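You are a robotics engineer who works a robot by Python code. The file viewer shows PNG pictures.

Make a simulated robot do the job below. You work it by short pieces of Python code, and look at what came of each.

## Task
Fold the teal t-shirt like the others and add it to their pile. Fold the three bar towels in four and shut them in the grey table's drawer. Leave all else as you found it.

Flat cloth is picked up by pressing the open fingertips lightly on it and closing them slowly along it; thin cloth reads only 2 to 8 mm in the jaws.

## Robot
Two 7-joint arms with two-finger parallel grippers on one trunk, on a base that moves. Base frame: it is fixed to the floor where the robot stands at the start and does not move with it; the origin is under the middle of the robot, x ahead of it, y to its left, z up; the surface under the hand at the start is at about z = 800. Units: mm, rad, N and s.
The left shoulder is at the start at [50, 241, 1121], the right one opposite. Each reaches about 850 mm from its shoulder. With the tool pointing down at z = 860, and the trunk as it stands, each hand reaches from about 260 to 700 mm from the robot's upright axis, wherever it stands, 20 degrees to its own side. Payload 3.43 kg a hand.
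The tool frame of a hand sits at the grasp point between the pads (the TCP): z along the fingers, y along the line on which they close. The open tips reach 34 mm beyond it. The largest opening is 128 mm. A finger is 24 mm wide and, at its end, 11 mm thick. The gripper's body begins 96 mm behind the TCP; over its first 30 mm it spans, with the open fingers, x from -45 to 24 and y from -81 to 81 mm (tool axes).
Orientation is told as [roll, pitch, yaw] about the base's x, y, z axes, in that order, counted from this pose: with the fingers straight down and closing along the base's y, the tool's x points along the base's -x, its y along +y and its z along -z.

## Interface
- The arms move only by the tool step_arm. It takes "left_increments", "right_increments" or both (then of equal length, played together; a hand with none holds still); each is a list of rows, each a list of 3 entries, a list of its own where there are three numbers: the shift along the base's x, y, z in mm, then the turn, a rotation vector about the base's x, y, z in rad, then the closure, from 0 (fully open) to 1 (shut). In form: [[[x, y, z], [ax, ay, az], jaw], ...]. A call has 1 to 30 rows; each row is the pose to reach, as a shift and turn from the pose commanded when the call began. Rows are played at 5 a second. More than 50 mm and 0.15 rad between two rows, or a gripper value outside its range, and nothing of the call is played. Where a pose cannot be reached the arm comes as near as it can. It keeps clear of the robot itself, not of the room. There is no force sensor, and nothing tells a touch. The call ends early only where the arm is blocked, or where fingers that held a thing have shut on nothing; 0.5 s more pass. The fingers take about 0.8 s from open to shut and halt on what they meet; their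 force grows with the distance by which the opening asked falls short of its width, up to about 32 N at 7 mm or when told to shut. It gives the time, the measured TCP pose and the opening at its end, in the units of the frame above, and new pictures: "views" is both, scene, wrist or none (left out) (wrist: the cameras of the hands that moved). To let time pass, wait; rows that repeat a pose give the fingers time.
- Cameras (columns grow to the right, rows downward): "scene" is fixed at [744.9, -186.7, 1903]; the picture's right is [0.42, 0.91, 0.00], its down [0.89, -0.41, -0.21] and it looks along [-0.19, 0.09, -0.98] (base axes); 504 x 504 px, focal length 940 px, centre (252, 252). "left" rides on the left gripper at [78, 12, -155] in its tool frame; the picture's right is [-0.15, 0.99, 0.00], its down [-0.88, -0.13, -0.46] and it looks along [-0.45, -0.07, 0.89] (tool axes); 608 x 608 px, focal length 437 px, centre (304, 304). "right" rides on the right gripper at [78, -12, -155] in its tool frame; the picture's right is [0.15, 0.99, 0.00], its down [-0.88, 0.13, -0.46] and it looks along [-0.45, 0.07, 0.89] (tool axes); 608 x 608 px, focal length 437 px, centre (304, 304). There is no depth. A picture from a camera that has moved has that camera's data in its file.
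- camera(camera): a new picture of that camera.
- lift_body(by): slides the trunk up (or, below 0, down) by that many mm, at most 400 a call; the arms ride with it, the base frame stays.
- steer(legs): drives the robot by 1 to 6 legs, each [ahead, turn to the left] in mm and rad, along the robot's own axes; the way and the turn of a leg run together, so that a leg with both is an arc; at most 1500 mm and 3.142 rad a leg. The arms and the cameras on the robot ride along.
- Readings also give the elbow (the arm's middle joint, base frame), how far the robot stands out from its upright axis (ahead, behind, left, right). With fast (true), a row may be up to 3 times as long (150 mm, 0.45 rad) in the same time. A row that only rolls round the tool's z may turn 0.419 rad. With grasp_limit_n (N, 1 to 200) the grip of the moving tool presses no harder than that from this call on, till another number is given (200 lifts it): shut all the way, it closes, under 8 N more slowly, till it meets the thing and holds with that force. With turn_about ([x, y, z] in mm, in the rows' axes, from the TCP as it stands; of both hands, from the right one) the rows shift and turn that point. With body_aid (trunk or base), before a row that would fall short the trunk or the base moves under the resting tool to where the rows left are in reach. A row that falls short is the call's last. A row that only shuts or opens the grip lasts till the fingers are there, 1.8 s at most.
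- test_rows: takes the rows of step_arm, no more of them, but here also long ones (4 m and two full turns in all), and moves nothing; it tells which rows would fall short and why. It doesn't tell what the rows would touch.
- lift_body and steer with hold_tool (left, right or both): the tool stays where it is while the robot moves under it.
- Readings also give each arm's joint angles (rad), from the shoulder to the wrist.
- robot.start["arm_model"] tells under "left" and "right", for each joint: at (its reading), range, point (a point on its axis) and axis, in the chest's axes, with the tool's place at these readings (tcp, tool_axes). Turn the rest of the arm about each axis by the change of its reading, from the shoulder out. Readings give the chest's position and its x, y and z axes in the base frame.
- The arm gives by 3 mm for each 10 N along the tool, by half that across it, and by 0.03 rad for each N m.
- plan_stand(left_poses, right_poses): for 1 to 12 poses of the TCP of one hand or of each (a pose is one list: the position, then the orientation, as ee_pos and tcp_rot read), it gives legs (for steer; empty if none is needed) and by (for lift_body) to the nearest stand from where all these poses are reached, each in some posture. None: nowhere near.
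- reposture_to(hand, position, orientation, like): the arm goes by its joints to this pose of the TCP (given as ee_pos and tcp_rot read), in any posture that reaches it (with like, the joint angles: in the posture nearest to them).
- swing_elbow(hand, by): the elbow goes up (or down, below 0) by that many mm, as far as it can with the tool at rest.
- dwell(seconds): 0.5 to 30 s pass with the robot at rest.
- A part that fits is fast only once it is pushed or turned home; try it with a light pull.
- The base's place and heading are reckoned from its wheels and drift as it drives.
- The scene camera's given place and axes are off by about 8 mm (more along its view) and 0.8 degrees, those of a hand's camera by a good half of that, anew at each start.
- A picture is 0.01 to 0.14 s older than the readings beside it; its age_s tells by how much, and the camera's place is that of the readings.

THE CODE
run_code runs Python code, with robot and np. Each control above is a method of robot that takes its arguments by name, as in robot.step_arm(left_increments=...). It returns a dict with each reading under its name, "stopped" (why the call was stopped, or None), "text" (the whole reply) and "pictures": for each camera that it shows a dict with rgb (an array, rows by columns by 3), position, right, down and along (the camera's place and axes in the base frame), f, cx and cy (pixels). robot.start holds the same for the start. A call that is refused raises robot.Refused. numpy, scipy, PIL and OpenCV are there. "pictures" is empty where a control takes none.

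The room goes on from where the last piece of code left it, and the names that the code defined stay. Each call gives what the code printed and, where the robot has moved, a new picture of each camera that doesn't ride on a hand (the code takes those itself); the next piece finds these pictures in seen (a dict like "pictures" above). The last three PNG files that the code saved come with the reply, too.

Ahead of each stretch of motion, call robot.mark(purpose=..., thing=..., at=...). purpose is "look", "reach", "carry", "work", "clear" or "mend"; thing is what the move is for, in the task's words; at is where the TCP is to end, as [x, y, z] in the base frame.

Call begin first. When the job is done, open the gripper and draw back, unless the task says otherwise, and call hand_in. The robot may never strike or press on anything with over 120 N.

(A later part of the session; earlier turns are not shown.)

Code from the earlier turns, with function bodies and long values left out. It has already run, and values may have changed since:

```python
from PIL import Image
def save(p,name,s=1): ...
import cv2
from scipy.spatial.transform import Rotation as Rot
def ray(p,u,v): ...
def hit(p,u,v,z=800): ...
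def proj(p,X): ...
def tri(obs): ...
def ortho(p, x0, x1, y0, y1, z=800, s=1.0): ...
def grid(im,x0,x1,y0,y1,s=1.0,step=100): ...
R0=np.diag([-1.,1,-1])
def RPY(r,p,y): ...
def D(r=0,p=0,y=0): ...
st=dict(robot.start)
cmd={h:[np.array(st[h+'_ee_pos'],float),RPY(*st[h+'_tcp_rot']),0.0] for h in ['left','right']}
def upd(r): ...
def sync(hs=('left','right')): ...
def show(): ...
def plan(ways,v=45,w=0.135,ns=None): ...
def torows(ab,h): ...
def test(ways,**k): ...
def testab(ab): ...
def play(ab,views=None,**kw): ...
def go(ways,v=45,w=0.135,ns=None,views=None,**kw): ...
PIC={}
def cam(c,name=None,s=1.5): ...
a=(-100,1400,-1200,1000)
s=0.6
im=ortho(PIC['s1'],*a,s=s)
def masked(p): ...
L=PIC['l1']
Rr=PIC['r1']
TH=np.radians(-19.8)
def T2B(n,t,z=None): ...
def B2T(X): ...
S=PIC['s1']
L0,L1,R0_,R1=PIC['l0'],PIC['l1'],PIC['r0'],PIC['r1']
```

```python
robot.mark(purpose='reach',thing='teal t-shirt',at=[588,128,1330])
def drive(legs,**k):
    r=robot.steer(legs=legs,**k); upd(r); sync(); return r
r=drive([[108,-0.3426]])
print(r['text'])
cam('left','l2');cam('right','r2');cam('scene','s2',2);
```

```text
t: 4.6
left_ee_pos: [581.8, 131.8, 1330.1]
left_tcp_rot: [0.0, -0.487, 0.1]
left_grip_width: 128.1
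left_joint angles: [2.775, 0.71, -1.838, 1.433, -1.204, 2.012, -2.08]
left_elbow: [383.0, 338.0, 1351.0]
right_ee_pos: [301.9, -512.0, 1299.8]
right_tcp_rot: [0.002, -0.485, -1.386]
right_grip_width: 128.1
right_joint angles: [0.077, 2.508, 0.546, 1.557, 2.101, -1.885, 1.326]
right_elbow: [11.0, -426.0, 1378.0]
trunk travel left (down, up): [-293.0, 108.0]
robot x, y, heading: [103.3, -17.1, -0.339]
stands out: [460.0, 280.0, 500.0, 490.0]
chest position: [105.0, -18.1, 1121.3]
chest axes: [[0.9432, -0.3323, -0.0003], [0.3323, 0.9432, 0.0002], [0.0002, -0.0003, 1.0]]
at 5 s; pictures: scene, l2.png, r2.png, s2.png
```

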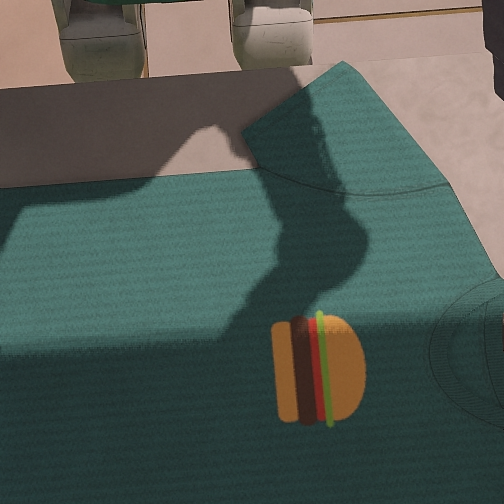

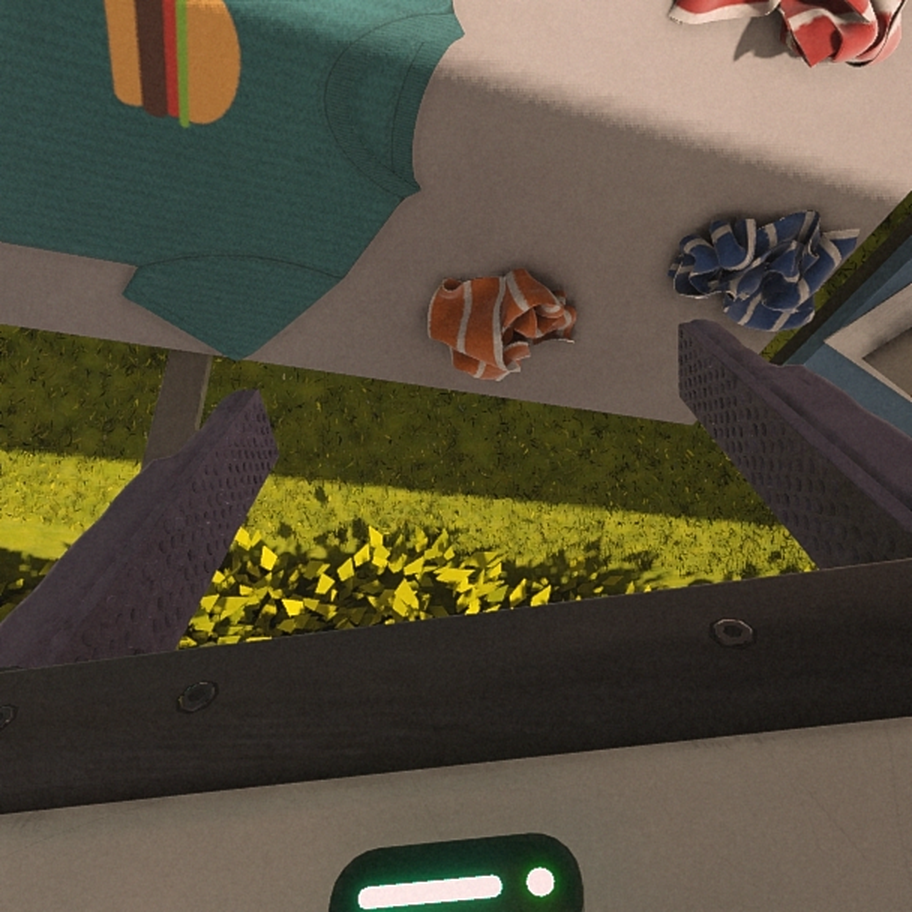

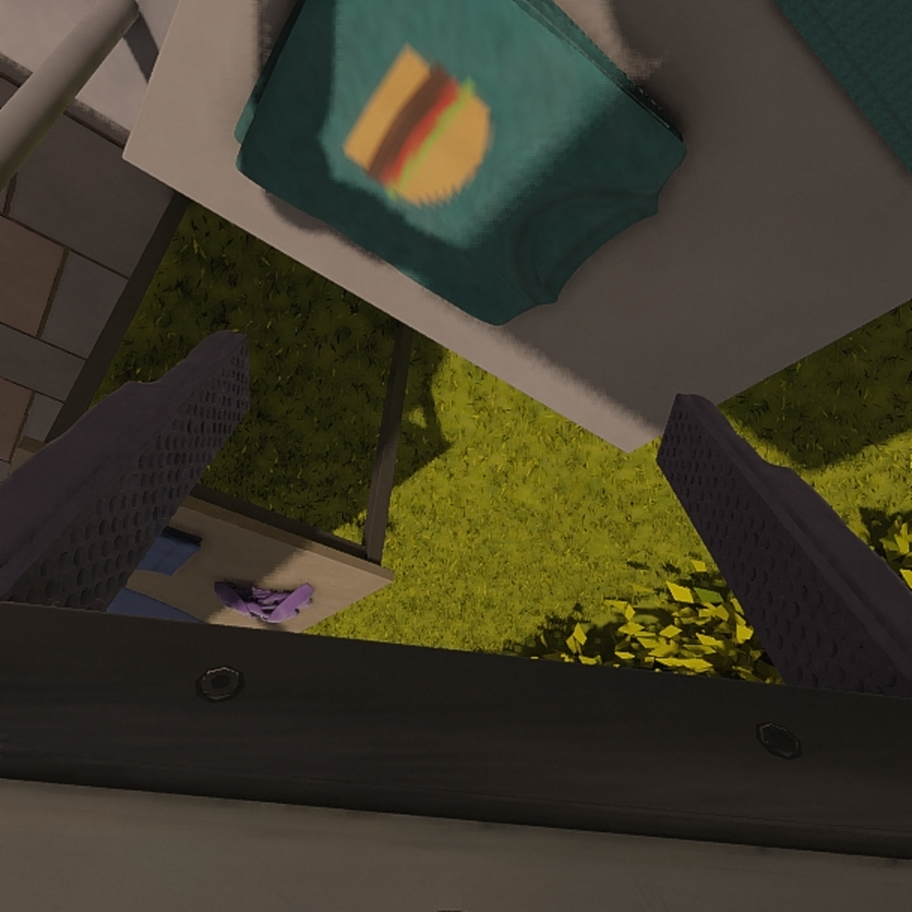

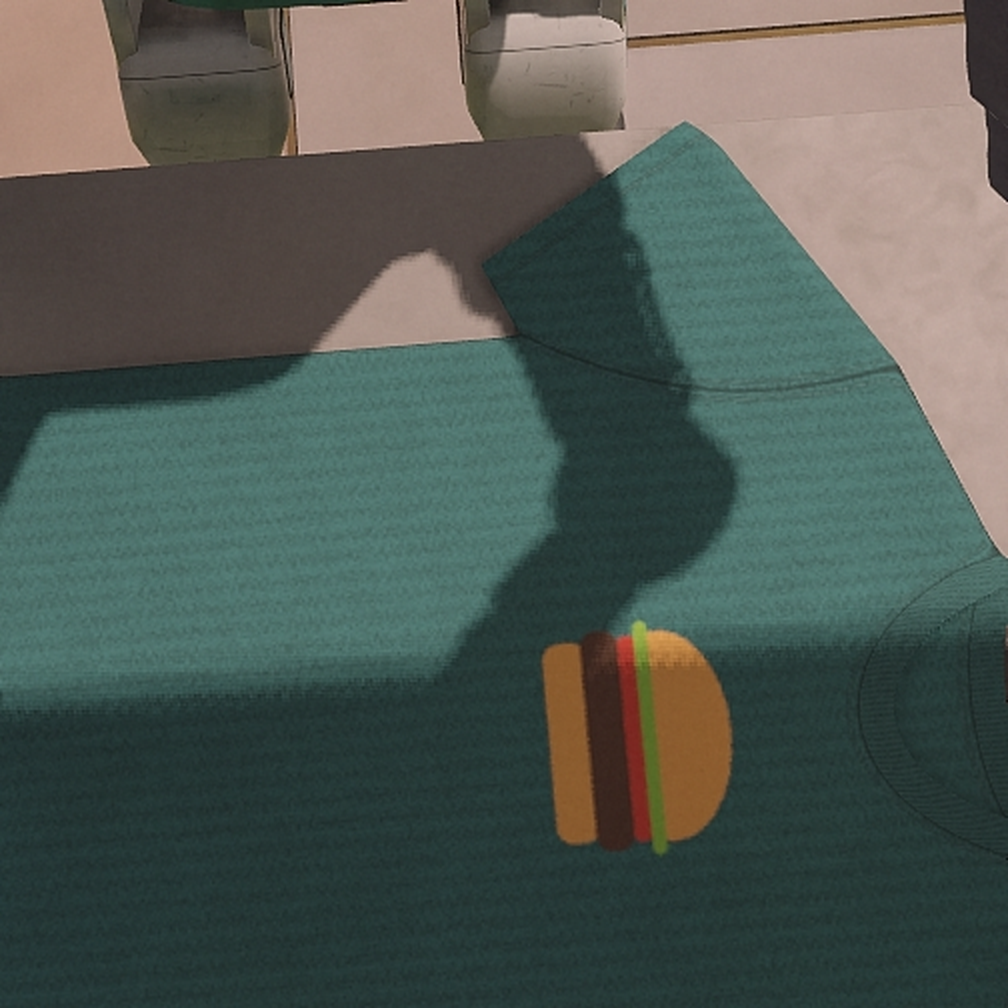

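```python
L2,R2=PIC['l2'],PIC['r2']
def T3(nm,obs,sc=1.5):
    X,e=tri([(p,u/sc,v/sc) for p,u,v in obs]); print(nm,B2T(X).round(),e); return B2T(X)
T3('pile collar a',[(R1,453,285),(R2,657,212)])
T3('pile collar b',[(R1,357,333),(R2,556,301)])
T3('pile sh a',[(R1,481,243),(R2,686,153)])
T3('pile sh b',[(R1,299,341),(R2,498,325)])
T3('pile bot b',[(R1,49,123),(R2,237,167)])
T3('pile bot b2',[(R1,53,96),(R2,234,134)])
T3('burger c1',[(R1,246,77),(R2,407,44)])
T3('burger c2',[(R1,169,147),(R2,343,149)])
T3('table corner',[(R1,408,475),(R2,628,453)])
T3('collar1',[(L1,212,188),(L2,465,34)])
T3('collar2',[(L1,165,288),(L2,420,188)])
T3('red tip',[(L1,387,224),(L2,668,16)])
T3('blue tip',[(L1,534,401),(L2,859,229)])
for nm,uv in [('far armpit',(135,267)),('far sl1',(123,296)),('far sl2',(238,360)),('far sh',(346,276)),('far neck',(405,196)),('far side',(0,242))]:
    print(nm,B2T(hit(L2,uv[0]/1.5,uv[1]/1.5)).round())
print('near right corner',B2T(hit(R2,122/1.5,157/1.5)).round(), B2T(hit(R2,180/1.5,0)).round())
for z in [0,400,800,1000]:
    print('pole',z,B2T(hit(R2,110/1.5,0,z)).round(),B2T(hit(R2,0,145/1.5,z)).round())
print('cam',B2T(R2['position']))
def orthoT(p,n0,n1,t0,t1,z=800,s=1.0):
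    ns=np.arange(n1,n0,-1/s); ts=np.arange(t1,t0,-1/s)
    N,T=np.meshgrid(ns,ts,indexing='ij'); c,si=np.cos(TH),np.sin(TH)
    uv,zz=proj(p,np.stack([c*N-si*T,si*N+c*T,np.full_like(N,z)],-1)); uv[zz<=1]=-10
    return cv2.remap(np.asarray(p['rgb']).astype('uint8'),uv[...,0].astype('float32'),uv[...,1].astype('float32'),cv2.INTER_CUBIC)
def gam(im,g=0.7): return (255*(im/255.)**g).astype('uint8')
a=(250,850,-850,-280)
Image.fromarray(np.hstack([grid(gam(orthoT(p,*a,z=835)),*a) for p in (R1,R2)])).save('o.png')
Image.fromarray(gam(np.array(R2['rgb'])[0:220,0:200])).resize((800,880),Image.LANCZOS).save('a.png')
```

```text
pile collar a [ 724. -464.  847.] [array([0.4, 0.6]), array([-0.7, -0.5])]
pile collar b [ 733. -606.  841.] [array([0.7, 0.9]), array([-1. , -0.7])]
pile sh a [ 699. -413.  839.] [array([0.9, 1.3]), array([-1.4, -1.2])]
pile sh b [ 698. -663.  857.] [array([1., 1.]), array([-1.2, -0.8])]
pile bot b [ 396. -705.  816.] [array([2.3, 1.3]), array([-2.1, -0.7])]
pile bot b2 [ 382. -662.  834.] [array([1.4, 0.8]), array([-1.3, -0.4])]
burger c1 [ 459. -496.  843.] [array([1.6, 1.4]), array([-1.8, -1. ])]
burger c2 [ 464. -603.  845.] [array([1.2, 0.8]), array([-1.2, -0.5])]
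table corner [1049. -768.  806.] [array([0.2, 0.4]), array([-0.4, -0.4])]
collar1 [594. 396. 813.] [array([-0.3, -0.3]), array([0.4, 0.3])]
collar2 [742. 397. 817.] [array([-0.6, -0.6]), array([0.8, 0.5])]
red tip [534. 565. 803.] [array([-0.7, -1. ]), array([1.1, 1.1])]
blue tip [659. 900. 814.] [array([-0.3, -0.6]), array([0.6, 0.7])]
far armpit [934. 113. 800.]
far sl1 [982.  97. 800.]
far sl2 [1061.  232.  800.]
far sh [886. 345. 800.]
far neck [765. 387. 800.]
far side [935. -21. 800.]
near right corner [ 305. -782.  800.] [ 304. -605.  800.]
pole 0 [  100. -1148.     0.] [  -26. -1632.     0.]
pole 400 [ 179. -895.  400.] [   89. -1241.   400.]
pole 800 [ 258. -643.  800.] [ 204. -850.  800.]
pole 1000 [ 298. -516. 1000.] [ 262. -655. 1000.]
cam [ 376.95478552 -264.12604883 1399.7       ]
at 5 s; pictures: o.png, a.png
```

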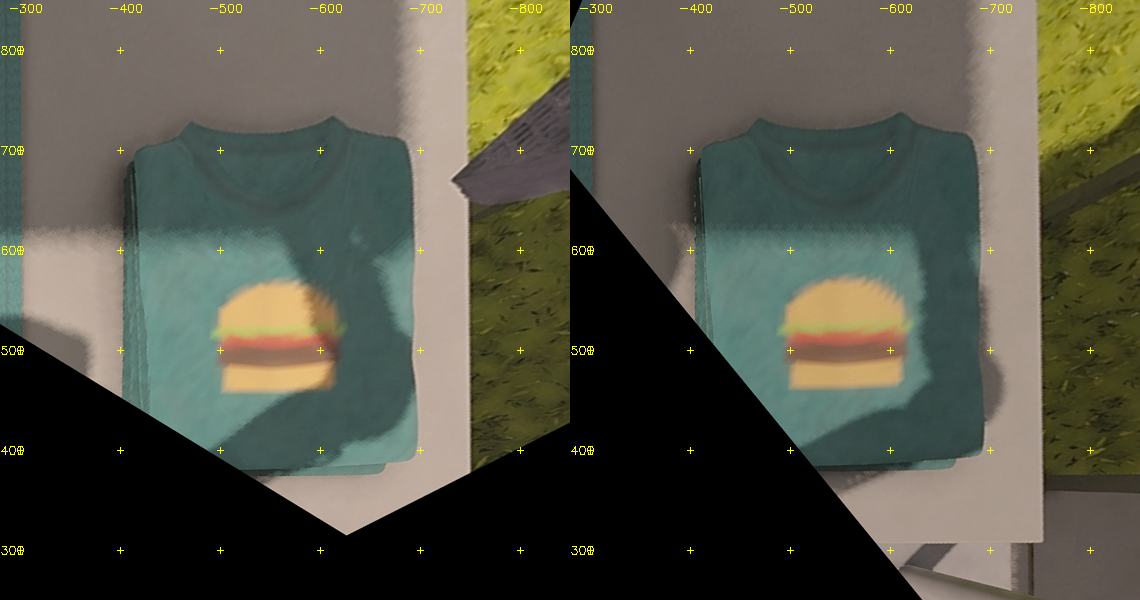

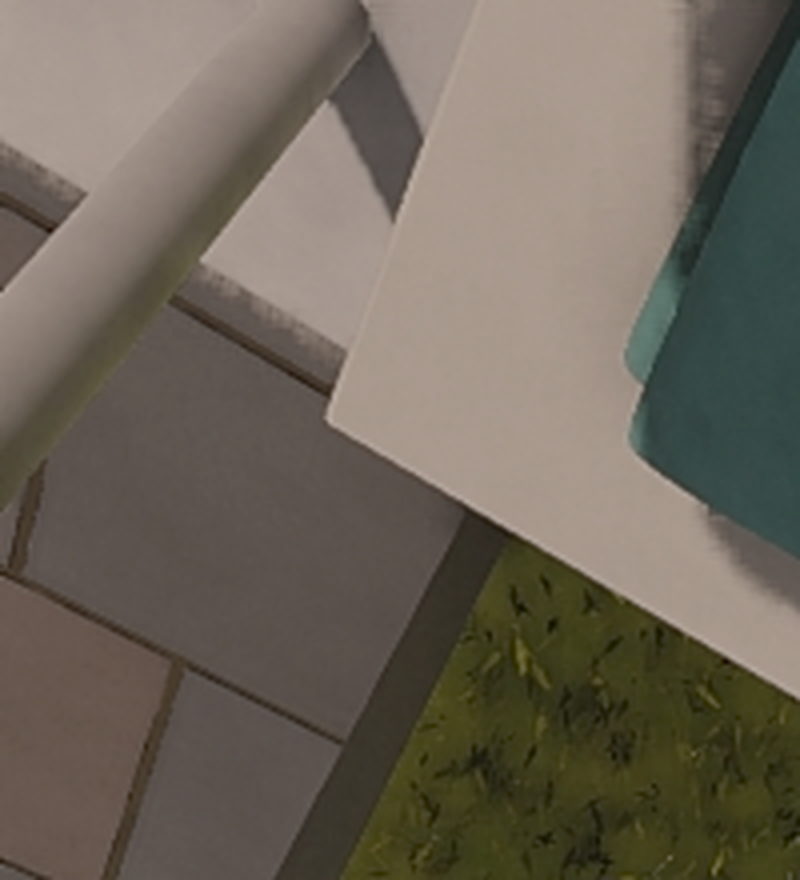

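```python
from scipy.optimize import least_squares
AM=robot.start['arm_model']
def fk(h,q,pts=False):
    m=AM[h]; Rm=np.eye(3); tv=np.zeros(3); P_=[]
    for i in range(7):
        ax=np.array(m['axis'][i]); ax=ax/np.linalg.norm(ax); p=np.array(m['point'][i])
        P_.append(Rm@p+tv)
        Ri=Rot.from_rotvec(ax*(q[i]-m['at'][i])).as_matrix()
        tv=Rm@(p-Ri@p)+tv; Rm=Rm@Ri
    C=np.array(st['chest axes']); c=np.array(st['chest position'])
    pos=C@(Rm@np.array(m['tcp'])+tv)+c; Rt=C@Rm@np.array(m['tool_axes']).T
    if pts: return pos,Rt,[C@x+c for x in P_]
    return pos,Rt
for h in ['left','right']:
    p,Rt=fk(h,st[h+'_joint angles']); print(p.round(1),st[h+'_ee_pos'],Rot.from_matrix(Rt@R0).as_euler('xyz').round(3),st[h+'_tcp_rot'])
def ik(h,pos,R,q0,wq=3):
    lo,hi=np.array(AM[h]['range']).T; Rd=R.as_matrix()@R0; q0=np.clip(q0,lo+.03,hi-.03)
    def f(q):
        p,Rt=fk(h,q); return np.r_[p-pos,300*Rot.from_matrix(Rt@Rd.T).as_rotvec(),wq*(q-q0)]
    s=least_squares(f,q0,bounds=(lo+.02,hi-.02)); return s.x,np.linalg.norm(s.fun[:6])
RT=Rot.from_rotvec([0,0,TH])
def O(yaw=0,out=0,side=0):
    """table-frame orientation: yaw about z first, then lean: out>0 tips point to +n, side>0 tips point to +t (deg)"""
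    return RT*Rot.from_rotvec(np.radians([side,-out,0]))*Rot.from_rotvec([0,0,np.radians(yaw)])
def W(n,t,z,R=None,j=None): return (T2B(n,t,z),R,j)
def showT():
    for h in ['left','right']:
        print(h,B2T(st[h+'_ee_pos']).round(1),'err',(np.array(st[h+'_ee_pos'])-cmd[h][0]).round(1),'roterr',round(np.degrees((RPY(*st[h+'_tcp_rot'])*cmd[h][1].inv()).magnitude()),1),'w',st[h+'_grip_width'],'q',np.round(st[h+'_joint angles'],2),'elb',B2T(st[h+'_elbow']).round())
    b=st['robot x, y, heading']
    print('t',st['t'],'base',B2T([b[0],b[1]]).round(),round(np.degrees(b[2]-TH),1),'chest z',st['chest position'][2],'stopped',st['stopped'])
showT()
for q0 in [[0.5,1.2,-0.8,1.6,1.5,-1.5,0],[1.5,0.7,-1.3,1.4,1.5,-1.7,-0.8],[-0.5,2.1,0.45,2.0,2,-1.2,-0.9]]:
    q,e=ik('left',T2B(542,357,900),O(-90),np.array(q0)); print(q.round(2),e,B2T(fk('left',q,True)[2][3]).round())
    q,e=ik('right',T2B(542,-295,900),O(90),np.array(q0)); print('  R',q.round(2),e,B2T(fk('right',q,True)[2][3]).round())
test({'right':[W(542,-295,900,O(90),0.5),W(542,-295,832),W(650,-295,1100),W(450,-295,850,O(90,35))]})
test({'left':[W(542,357,900,O(90),0.5),W(542,357,832),W(650,357,1100),W(450,357,850,O(90,35))]})
test({'left':[W(542,357,900,O(-90),0.5)]});
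```

```text
[ 382.3  397.5 1330.4] [581.8, 131.8, 1330.1] [-0.002 -0.489  0.777] [0.0, -0.487, 0.1]
[ 568.  -279.7 1300.5] [301.9, -512.0, 1299.8] [ 0.003 -0.488 -0.709] [0.002, -0.485, -1.386]
left [ 502.8  321.1 1330.1] err [0. 0. 0.] roterr 0.0 w 128.1 q [ 2.78  0.71 -1.84  1.43 -1.2   2.01 -2.08] elb [ 246.  448. 1351.]
right [ 457.5 -379.5 1299.8] err [0. 0. 0.] roterr 0.0 w 128.1 q [ 0.08  2.51  0.55  1.56  2.1  -1.88  1.33] elb [ 155. -397. 1378.]
t 4.6 base [103.  19.] 0.4 chest z 1121.3 stopped None
[ 1.43 -0.04 -1.22  0.93  1.24 -1.77 -1.34] 0.20252028566021313 [ 250.  406. 1084.]
  R [ 1.05  2.42 -1.35  2.27  1.78 -1.23 -1.02] 0.1227276503418609 [ 290. -426. 1233.]
[ 1.52 -0.02 -1.42  0.93  1.44 -1.67 -1.32] 0.10584187377945224 [ 247.  412. 1110.]
  R [ 1.58  2.36 -1.52  2.27  1.6  -1.62 -0.97] 0.09917824588091599 [ 283. -447. 1121.]
[-1.13  2.55  1.12  1.8   1.87 -1.02 -1.17] 157.7967851470115 [  80.  515. 1227.]
  R [ 0.49  2.55 -1.23  2.27  2.1  -0.78 -1.22] 0.1674732341050596 [ 331. -353. 1341.]
37 rows: right hand would fall short: row 29, 30 (row 29: joint 4 at its end (1 is at the shoulder); short by 15.0 mm and 0.035 rad; the last pose is in reach with the trunk moved by 100.0 mm; with body_aid the robot looks for a place from which the rows are in reach)
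27 rows: left hand would fall short: row 27 (row 27: joint 4 at its end (1 is at the shoulder); short by 40.0 mm and 0.07 rad; the last pose is in reach with the trunk moved by 50.0 mm; with body_aid the robot looks for a place from which the rows are in reach)
16 rows: left hand would fall short: row 10, 11, 12, 13, 14, 15, 16 (row 10: joint 6, 7 at its end (1 is at the shoulder); short by 27.0 mm and 0.14 rad; another posture of the arm reaches the last pose; with body_aid the robot looks for a place from which the rows are in reach)
at 5 s; pictures: scene
```

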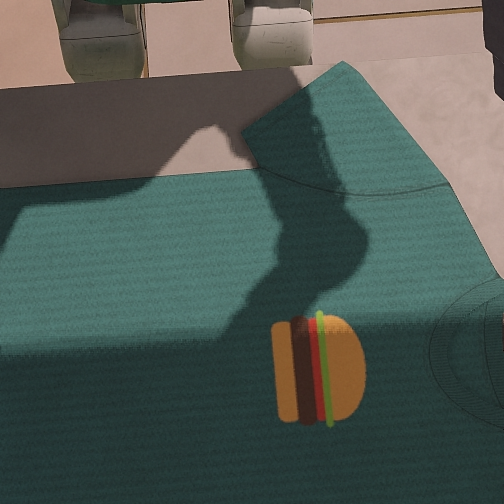

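```python
def fk(h,q,pts=False):
    m=AM[h]; Rm=np.eye(3); tv=np.zeros(3); P_=[]
    for i in range(7):
        ax=np.array(m['axis'][i]); ax=ax/np.linalg.norm(ax); p=np.array(m['point'][i])
        P_.append(Rm@p+tv)
        Ri=Rot.from_rotvec(ax*(q[i]-m['at'][i])).as_matrix()
        tv=Rm@(p-Ri@p)+tv; Rm=Rm@Ri
    C=np.array(st['chest axes']).T; c=np.array(st['chest position'])
    pos=C@(Rm@np.array(m['tcp'])+tv)+c; Rt=C@Rm@np.array(m['tool_axes']).T
    if pts: return pos,Rt,[C@x+c for x in P_]
    return pos,Rt
for h in ['left','right']:
    p,Rt=fk(h,st[h+'_joint angles']); print(p.round(1),st[h+'_ee_pos'],Rot.from_matrix(Rt@R0).as_euler('xyz').round(3),st[h+'_tcp_rot'])
for q0 in [[1.5,1.0,-1.3,1.6,1.5,-1.5,-1],[1.5,0.7,-1.3,1.4,1.5,-1.7,-0.8],[-0.5,2.1,0.45,2.0,2,-1.2,-0.9]]:
    q,e=ik('left',T2B(542,357,950),O(-90),np.array(q0)); print(q.round(2),round(e,1),B2T(fk('left',q,True)[2][3]).round())
    q,e=ik('right',T2B(542,-295,950),O(90),np.array(q0)); print('  R',q.round(2),round(e,1),B2T(fk('right',q,True)[2][3]).round())
for n in [700,720,740,760]:
    print(n,ik('left',T2B(n,357,832),O(-90),np.array([1.5,.7,-1.3,1.4,1.5,-1.7,-.8]))[1],ik('right',T2B(n,-295,832),O(90),np.array([1.5,.7,-1.3,1.4,1.5,-1.7,-.8]))[1])
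test({'right':[W(542,-295,900,O(90),0.5),W(542,-295,832),W(650,-295,1100),W(480,-295,845,O(90,20))]});
```

```text
[ 581.7  131.8 1330.4] [581.8, 131.8, 1330.1] [-0.001 -0.489  0.099] [0.0, -0.487, 0.1]
[ 301.9 -512.2 1300.1] [301.9, -512.0, 1299.8] [ 0.003 -0.487 -1.387] [0.002, -0.485, -1.386]
[ 1.54  1.12 -1.33  1.82  1.61 -1.78 -0.87] 0.0 [ 305.  531. 1122.]
  R [ 1.55  1.09 -1.33  1.86  1.62 -1.78 -0.79] 0.0 [ 319. -487. 1122.]
[ 1.5   1.11 -1.27  1.82  1.6  -1.81 -0.87] 0.0 [ 306.  530. 1116.]
  R [ 1.5   1.08 -1.27  1.86  1.6  -1.81 -0.79] 0.0 [ 321. -486. 1115.]
[-0.64  2.26  0.53  1.82  2.06 -1.24 -1.02] 0.0 [ 289.  493. 1276.]
  R [-0.65  2.3   0.54  1.86  2.07 -1.22 -0.95] 0.0 [ 300. -446. 1281.]
700 0.061787438326347977 0.050539071028094094
720 0.10582189230665517 0.08590779242330142
740 0.2207937345441816 0.1628860997743955
760 4.284586543339569 0.7494804227443066
36 rows: every row is in reach
at 5 s; pictures: scene
```

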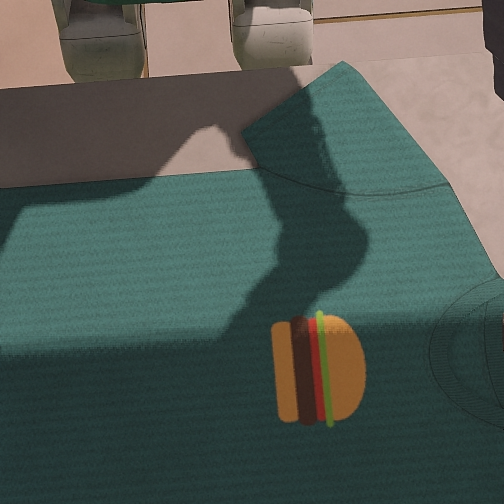

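```python
def mark(p,thing,n,t,z): robot.mark(purpose=p,thing=thing,at=[float(x) for x in T2B(n,t,z)])
def repost(h,pos,R,like=None):
    k={} if like is None else {'like':[float(x) for x in like]}
    r=robot.reposture_to(hand=h,position=[float(x) for x in pos],orientation=[float(x) for x in R.as_euler('xyz')],**k); upd(r); cmd[h][0]=np.array(pos,float); cmd[h][1]=R
    if r['stopped']: print(r['text']); sync([h])
    return r
mark('reach','teal t-shirt',542,357,960)
try:
    r=repost('left',T2B(542,357,960),O(-90),[1.5,1.1,-1.3,1.8,1.6,-1.78,-0.87])
    mark('reach','teal t-shirt',542,-295,960)
    r=go({'right':[W(542,-295,960,O(90),0.5)],'left':[(None,None,0.5)]})
except robot.Refused as e: print('refused',e)
showT()
cam('left','l3');cam('right','r3');
```

```text
left [542.2 357.2 960. ] err [0.2 0.1 0. ] roterr 0.2 w 64.0 q [ 1.51  1.1  -1.25  1.82  1.61 -1.83 -0.87] elb [ 308.  530. 1117.]
right [ 541.5 -294.3  960.1] err [-0.2  0.9  0.1] roterr 0.3 w 64.0 q [-0.71  2.22  0.69  1.85  2.01 -1.33 -0.91] elb [ 299. -460. 1260.]
t 15.2 base [103.  19.] 0.4 chest z 1120.5 stopped None
at 15 s; pictures: scene, l3.png, r3.png
```

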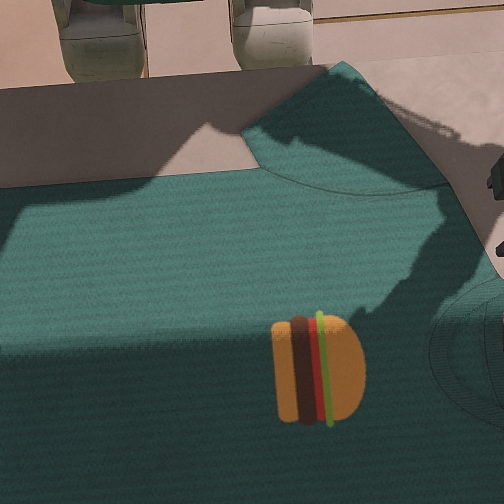

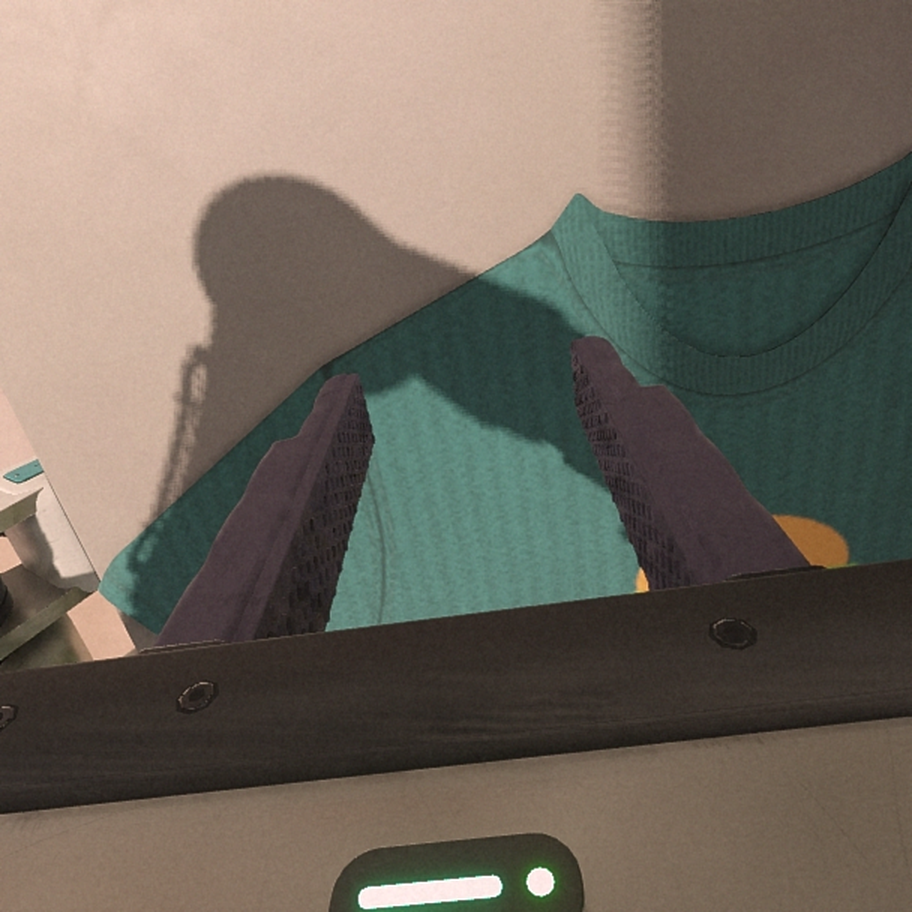

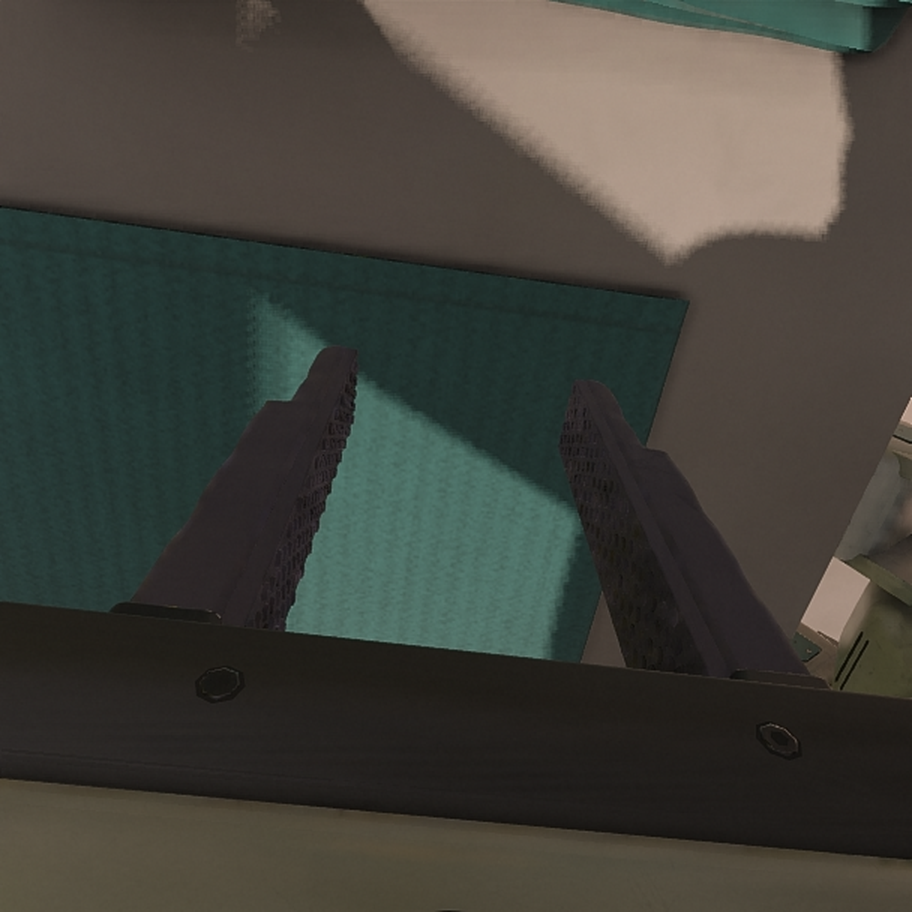

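```python
L3,R3=PIC['l3'],PIC['r3']
T3('collar1',[(L1,212,188),(L2,465,34),(L3,579,193)])
T3('collar1',[(L2,465,34),(L3,579,193)])
T3('hem corner',[(R0_,204,41),(R3,689,301)])
for nm,uv in [('collar1',(579,193)),('neck',(549,233)),('sh',(328,362)),('sleeve',(99,588)),('edge',(0,390))]: print(nm,B2T(hit(L3,uv[0]/1.5,uv[1]/1.5)).round(1))
for nm,uv in [('hemc',(689,301)),('hem',(0,206)),('side',(582,660)),('pile',(875,52)),('edge',(912,398)),('edge',(795,630))]: print(nm,B2T(hit(R3,uv[0]/1.5,uv[1]/1.5)).round(1))
# fingertip corners predicted
def tips(h,w=None,pose=None):
    p=np.array(st[h+'_ee_pos']); R=RPY(*st[h+'_tcp_rot']).as_matrix()@R0; w=st[h+'_grip_width'] if w is None else w
    return [p+R@np.array([x,y*w/2,34]) for y in(-1,1) for x in(-12,12)]
for h,p in [('left',L3),('right',R3)]: print(h,(proj(p,tips(h))[0]*1.5).round())
a=(400,700,220,480);b=(400,700,-420,-160)
Image.fromarray(np.hstack([grid(gam(orthoT(L3,*a,s=2)),*a,s=2,step=50),grid(gam(orthoT(R3,*b,s=2)),*b,s=2,step=50)])).save('o.png')
```

```text
collar1 [602. 398. 800.] [array([ 0.3, -0.7]), array([-1. ,  2.7]), array([-3.4, -0.1])]
collar1 [603. 398. 793.] [array([-1.4,  1.5]), array([-3.4, -1.6])]
hem corner [ 431. -312.  799.] [array([0.5, 1.2]), array([ 0.9, -0.5])]
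collar1 [604.2 397.5 800. ]
neck [589.5 382.4 800. ]
sh [474.5 337.1 800. ]
sleeve [305.2 219.4 800. ]
edge [305.3 347.7 800. ]
hemc [ 431.8 -311.6  800. ]
hem [ 751.7 -308.4  800. ]
side [429.2 -78.5 800. ]
pile [ 387.7 -421.2  800. ]
edge [ 302.7 -279.7  800. ]
edge [ 303.3 -122.   800. ]
left [[364. 451.]
 [348. 381.]
 [563. 424.]
 [557. 352.]]
right [[354. 428.]
 [360. 355.]
 [553. 454.]
 [569. 385.]]
at 15 s; pictures: o.png
```

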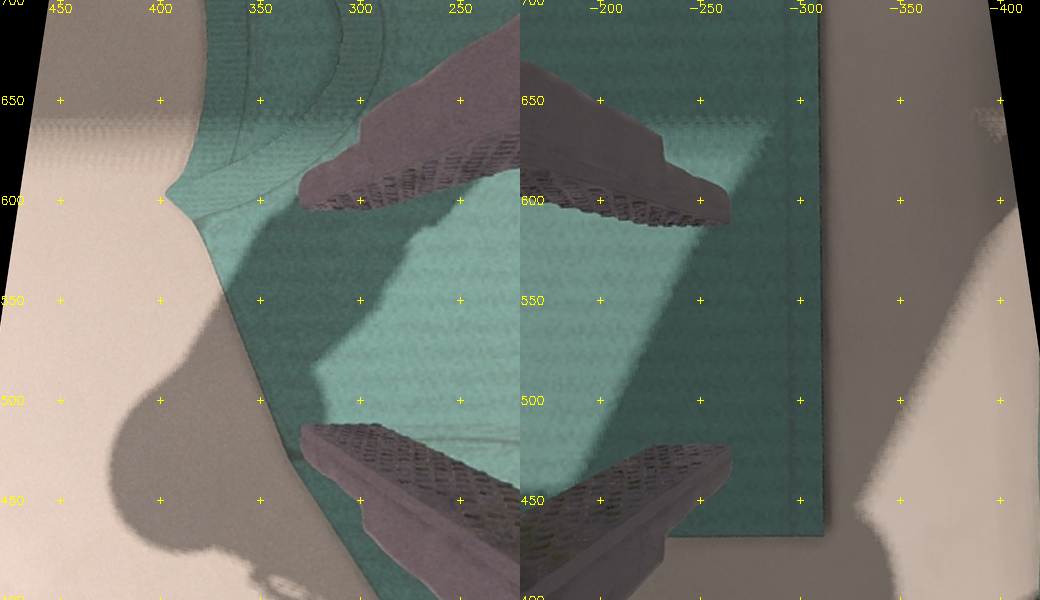

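```python
def fixp(p,h):
    q=dict(p); du,dv={'left':(8,-5),'right':(0.7,-4)}[h]
    q['cx']=p['cx']+du/2; q['cy']=p['cy']+dv/2
    q['position']=np.array(p['position'])-(np.array(p['right'])*du+np.array(p['down'])*dv)/2*205/437
    return q
def cam(c,name=None,s=1.5,sv=True):
    p=robot.camera(camera=c)['pictures'][c]
    if c!='scene': p=fixp(p,c)
    if name:
        PIC[name]=p
        if sv: save(p,name+'.png',s)
    return p
def two(name='w',s=1.2,g=0.8):
    l=cam('left');r=cam('right'); PIC['L']=l;PIC['R']=r; PIC[name+'L']=l; PIC[name+'R']=r
    im=np.hstack([np.array(l['rgb'])[:450],np.array(r['rgb'])[:450]])
    Image.fromarray(gam(im,g)).resize((int(1216*s),int(450*s)),Image.LANCZOS).save('w.png')
mark('reach','teal t-shirt',545,344,832)
r=go({'left':[W(545,344,850),W(545,344,833)],'right':[W(545,-293,850),W(545,-293,833)]},v=[40,7])
showT(); two('a')
```

```text
left [545.4 344.1 836.5] err [ 0.4 -0.1  3.5] roterr 0.4 w 64.0 q [ 1.26  1.09 -1.34  1.83  1.42 -1.56 -0.86] elb [ 307.  527. 1077.]
right [ 544.5 -293.3  836.7] err [-0.5 -0.1  3.7] roterr 0.4 w 64.0 q [-1.    2.25  0.63  1.85  1.82 -1.04 -0.83] elb [ 338. -454. 1220.]
t 16.7 base [103.  19.] 0.4 chest z 1122.0 stopped None
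at 17 s; pictures: scene, w.png
```

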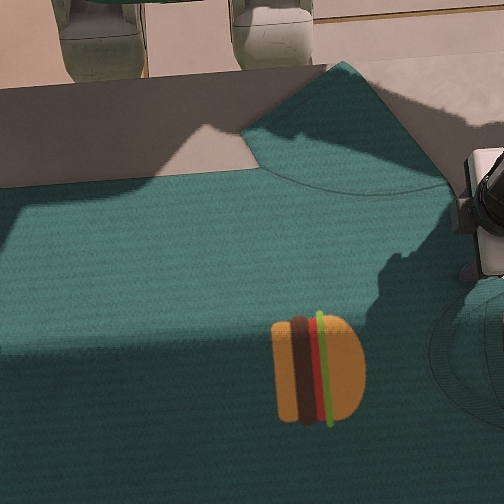

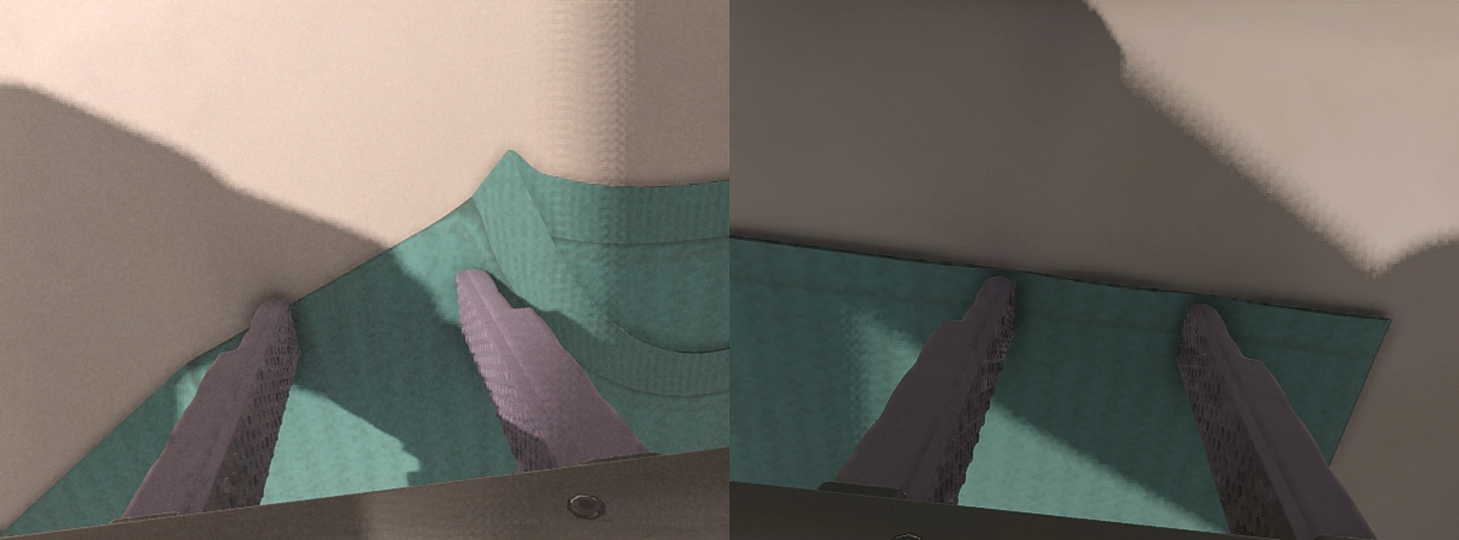

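```python
mark('work','teal t-shirt',545,344,834)
r=go({'left':[W(545,344,834,None,1.0),(None,None,None)],'right':[W(545,-293,834,None,1.0),(None,None,None)]},ns=[10,2])
showT(); two('b')
def crop(p,u0,v0,u1,v1,s=4,name='c.png',g=0.7):
    im=Image.fromarray(gam(np.array(p['rgb'])[v0:v1,u0:u1],g)).resize((int((u1-u0)*s),int((v1-v0)*s)),Image.LANCZOS)
    if name: im.save(name)
    return np.array(im)
crop(PIC['R'],160,150,460,350,3.5);
```

```text
left [546.1 343.5 836.6] err [ 0.9 -0.9  2.6] roterr 0.6 w 6.7 q [ 1.26  1.09 -1.34  1.83  1.42 -1.56 -0.85] elb [ 307.  527. 1077.]
right [ 545.6 -292.4  836.8] err [0.8 0.4 2.8] roterr 0.2 w 7.3 q [-1.    2.26  0.63  1.85  1.82 -1.04 -0.84] elb [ 339. -453. 1220.]
t 26.3 base [103.  19.] 0.4 chest z 1121.6 stopped None
at 26 s; pictures: scene, w.png, c.png
```

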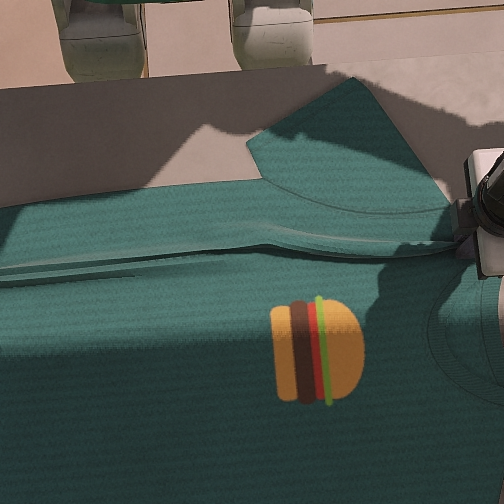

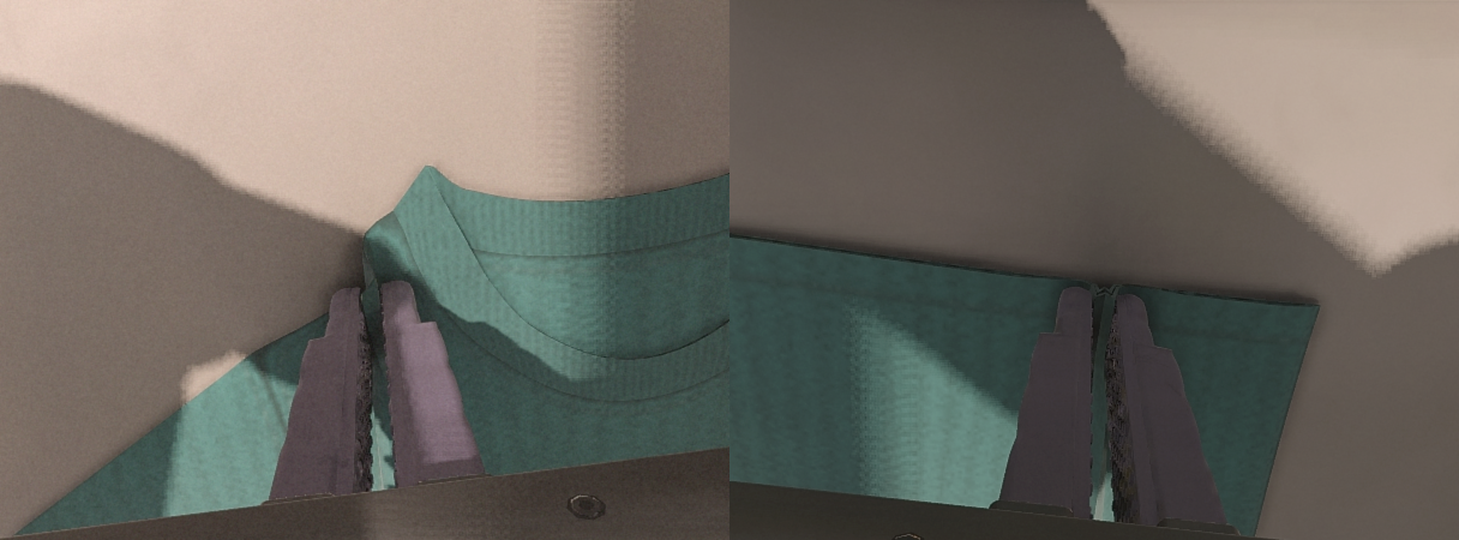

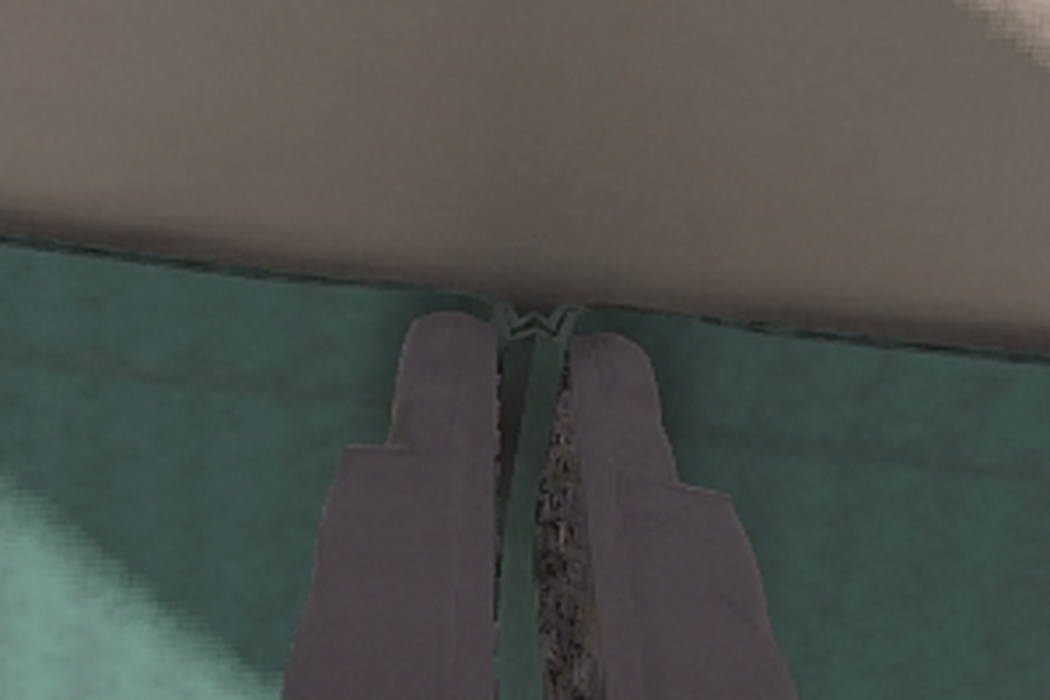

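```python
mark('work','teal t-shirt',700,346,1070)
r=go({'left':[W(550,346,870),W(700,347,1070)],'right':[W(550,-295,870),W(700,-296,1070)]},v=[18,28])
showT(); two('c')
```

```text
left [ 700.3  346.6 1070.2] err [ 0.1 -0.5  0.2] roterr 0.2 w 4.2 q [ 1.85  0.51 -1.43  0.74  1.53 -1.93 -1.32] elb [ 422.  395. 1201.]
right [ 689.8 -295.7 1057.9] err [ -9.6   3.7 -12.1] roterr 0.3 w 7.3 q [-1.16  2.56  1.34  0.92  1.84 -1.78 -1.24] elb [ 407. -374. 1226.]
t 29.3 base [103.  19.] 0.4 chest z 1121.2 stopped None
at 30 s; pictures: scene, w.png
```

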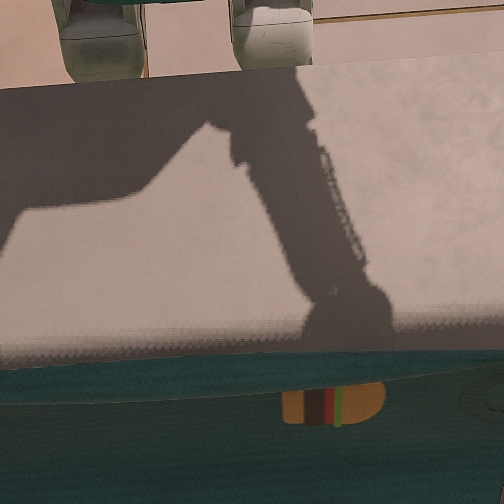

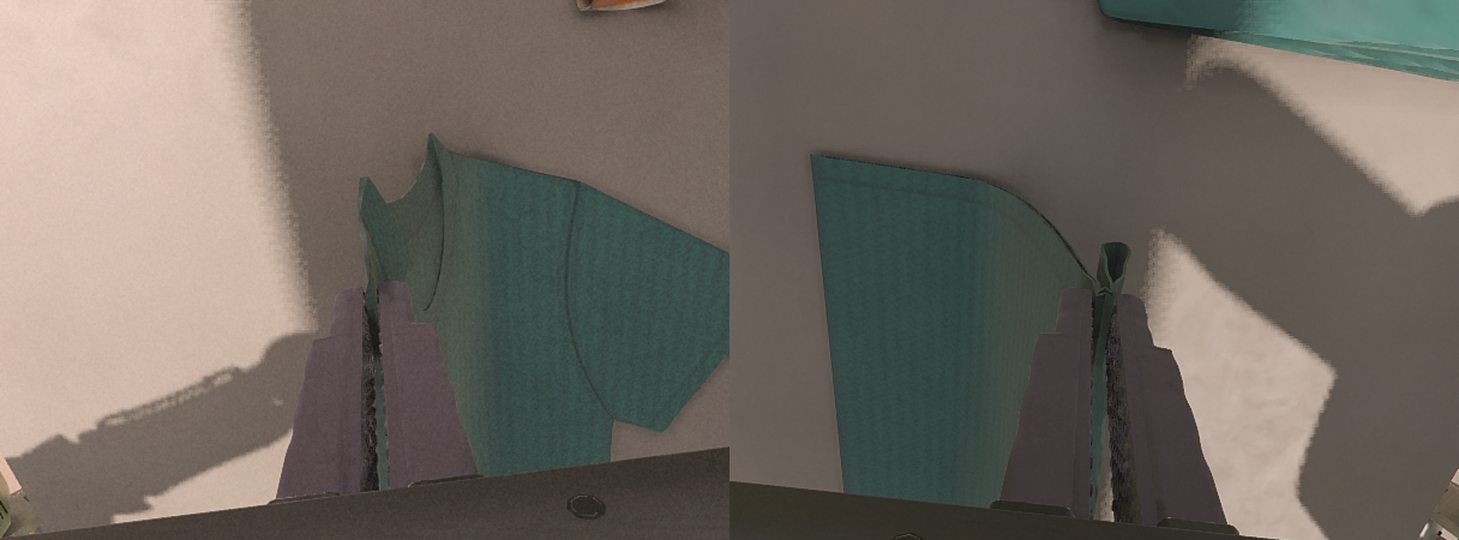

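```python
ways={'left':[W(688,347,1045),W(500,347,865,O(-90,15)),W(470,347,846,O(-90,20))],'right':[W(688,-296,1045),W(500,-296,865,O(90,15)),W(470,-296,846,O(90,20))]}
r=test(ways,v=[15,20,12])
if 'every row' in r['text']:
    mark('work','teal t-shirt',470,347,846)
    r=go(ways,v=[15,20,12]); showT(); two('d')
```

```text
19 rows: every row is in reach
left [470.2 347.3 845.7] err [ 0.3  0.2 -0.3] roterr 0.2 w 4.0 q [ 1.29  1.5  -1.51  2.41  1.1  -1.23 -0.59] elb [ 191.  568. 1111.]
right [ 462.7 -296.   837.2] err [-6.8  2.5 -8.8] roterr 1.2 w 7.1 q [-0.83  1.68  0.52  2.46  1.03 -1.12 -0.46] elb [ 203. -528. 1138.]
t 34.7 base [103.  19.] 0.4 chest z 1121.1 stopped None
at 35 s; pictures: scene, w.png
```

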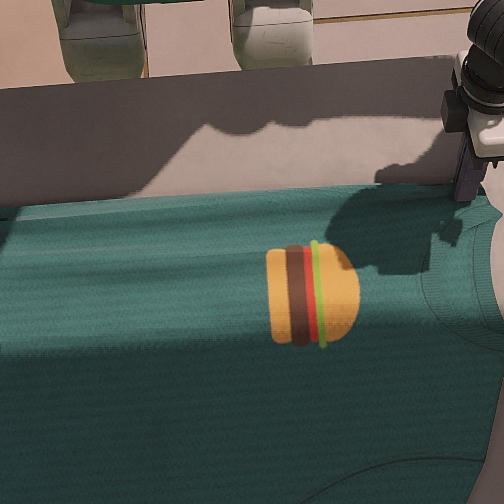

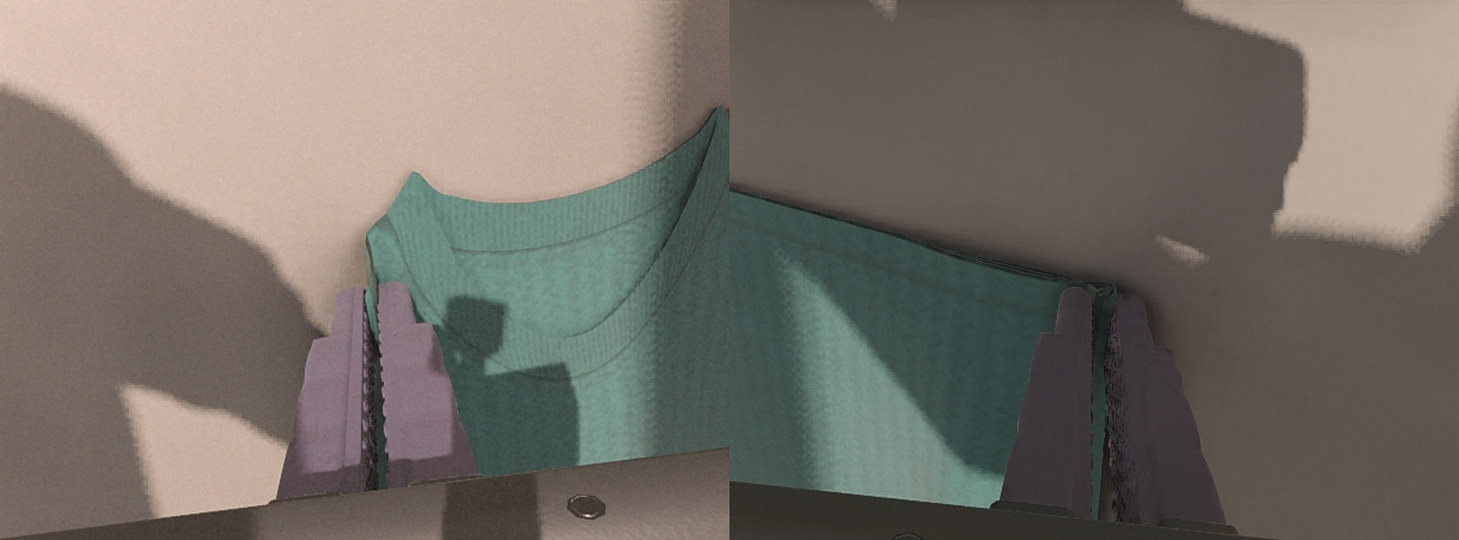

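```python
cmd['right'][0]=cmd['right'][0]+np.array([-9.6,3.7,-12.1])
def play(ab,views=None,**kw):
    n=len(next(iter(ab.values()))); r=None
    nch=int(np.ceil(n/30)); sz=int(np.ceil(n/nch))
    for i in range(0,n,sz):
        a={h+'_increments':torows(ab[h][i:i+sz],h) for h in ab}
        if views and i+sz>=n: a['views']=views
        r=robot.step_arm(**a,**kw); upd(r)
        for h in ab: cmd[h]=list(ab[h][min(i+sz,n)-1])
        extra=[l for l in r['text'].split('\n') if l.split(':')[0] not in st]
        if extra: print('NOTE',extra)
        bad=[h for h in ab if np.linalg.norm(np.array(st[h+'_ee_pos'])-cmd[h][0])>9 or (RPY(*st[h+'_tcp_rot'])*cmd[h][1].inv()).magnitude()>0.06]
        if r['stopped'] or bad:
            print('STOPPED/OFF',r['stopped'],bad,[(np.array(st[h+'_ee_pos'])-cmd[h][0]).round(1) for h in ab]); sync(list(ab) if r['stopped'] else bad); break
    return r
mark('clear','teal t-shirt',520,347,930)
r=go({'left':[W(470,347,848,None,0.72),W(470,347,849,None,0.7),W(480,347,900,O(-90,8),0.6),W(560,347,960,O(-90,0),0.5)],
      'right':[W(462,-296,846,None,0.72),W(462,-296,848,None,0.7),W(475,-296,900,O(90,8),0.6),W(560,-296,960,O(90,0),0.5)]},v=[30,30,20,40],ns=[3,2,0,0])
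showT(); two('e')
```

```text
left [560.2 347.  960.4] err [ 0.2 -0.1  0.4] roterr 0.1 w 64.0 q [ 1.6   1.04 -1.37  1.74  1.63 -1.79 -0.87] elb [ 324.  520. 1130.]
right [ 559.5 -295.8  960.1] err [-0.4  0.4  0.1] roterr 0.5 w 63.8 q [-0.82  2.21  0.81  1.78  1.97 -1.37 -0.93] elb [ 311. -461. 1245.]
t 37.7 base [103.  19.] 0.4 chest z 1121.4 stopped None
at 38 s; pictures: scene, w.png
```

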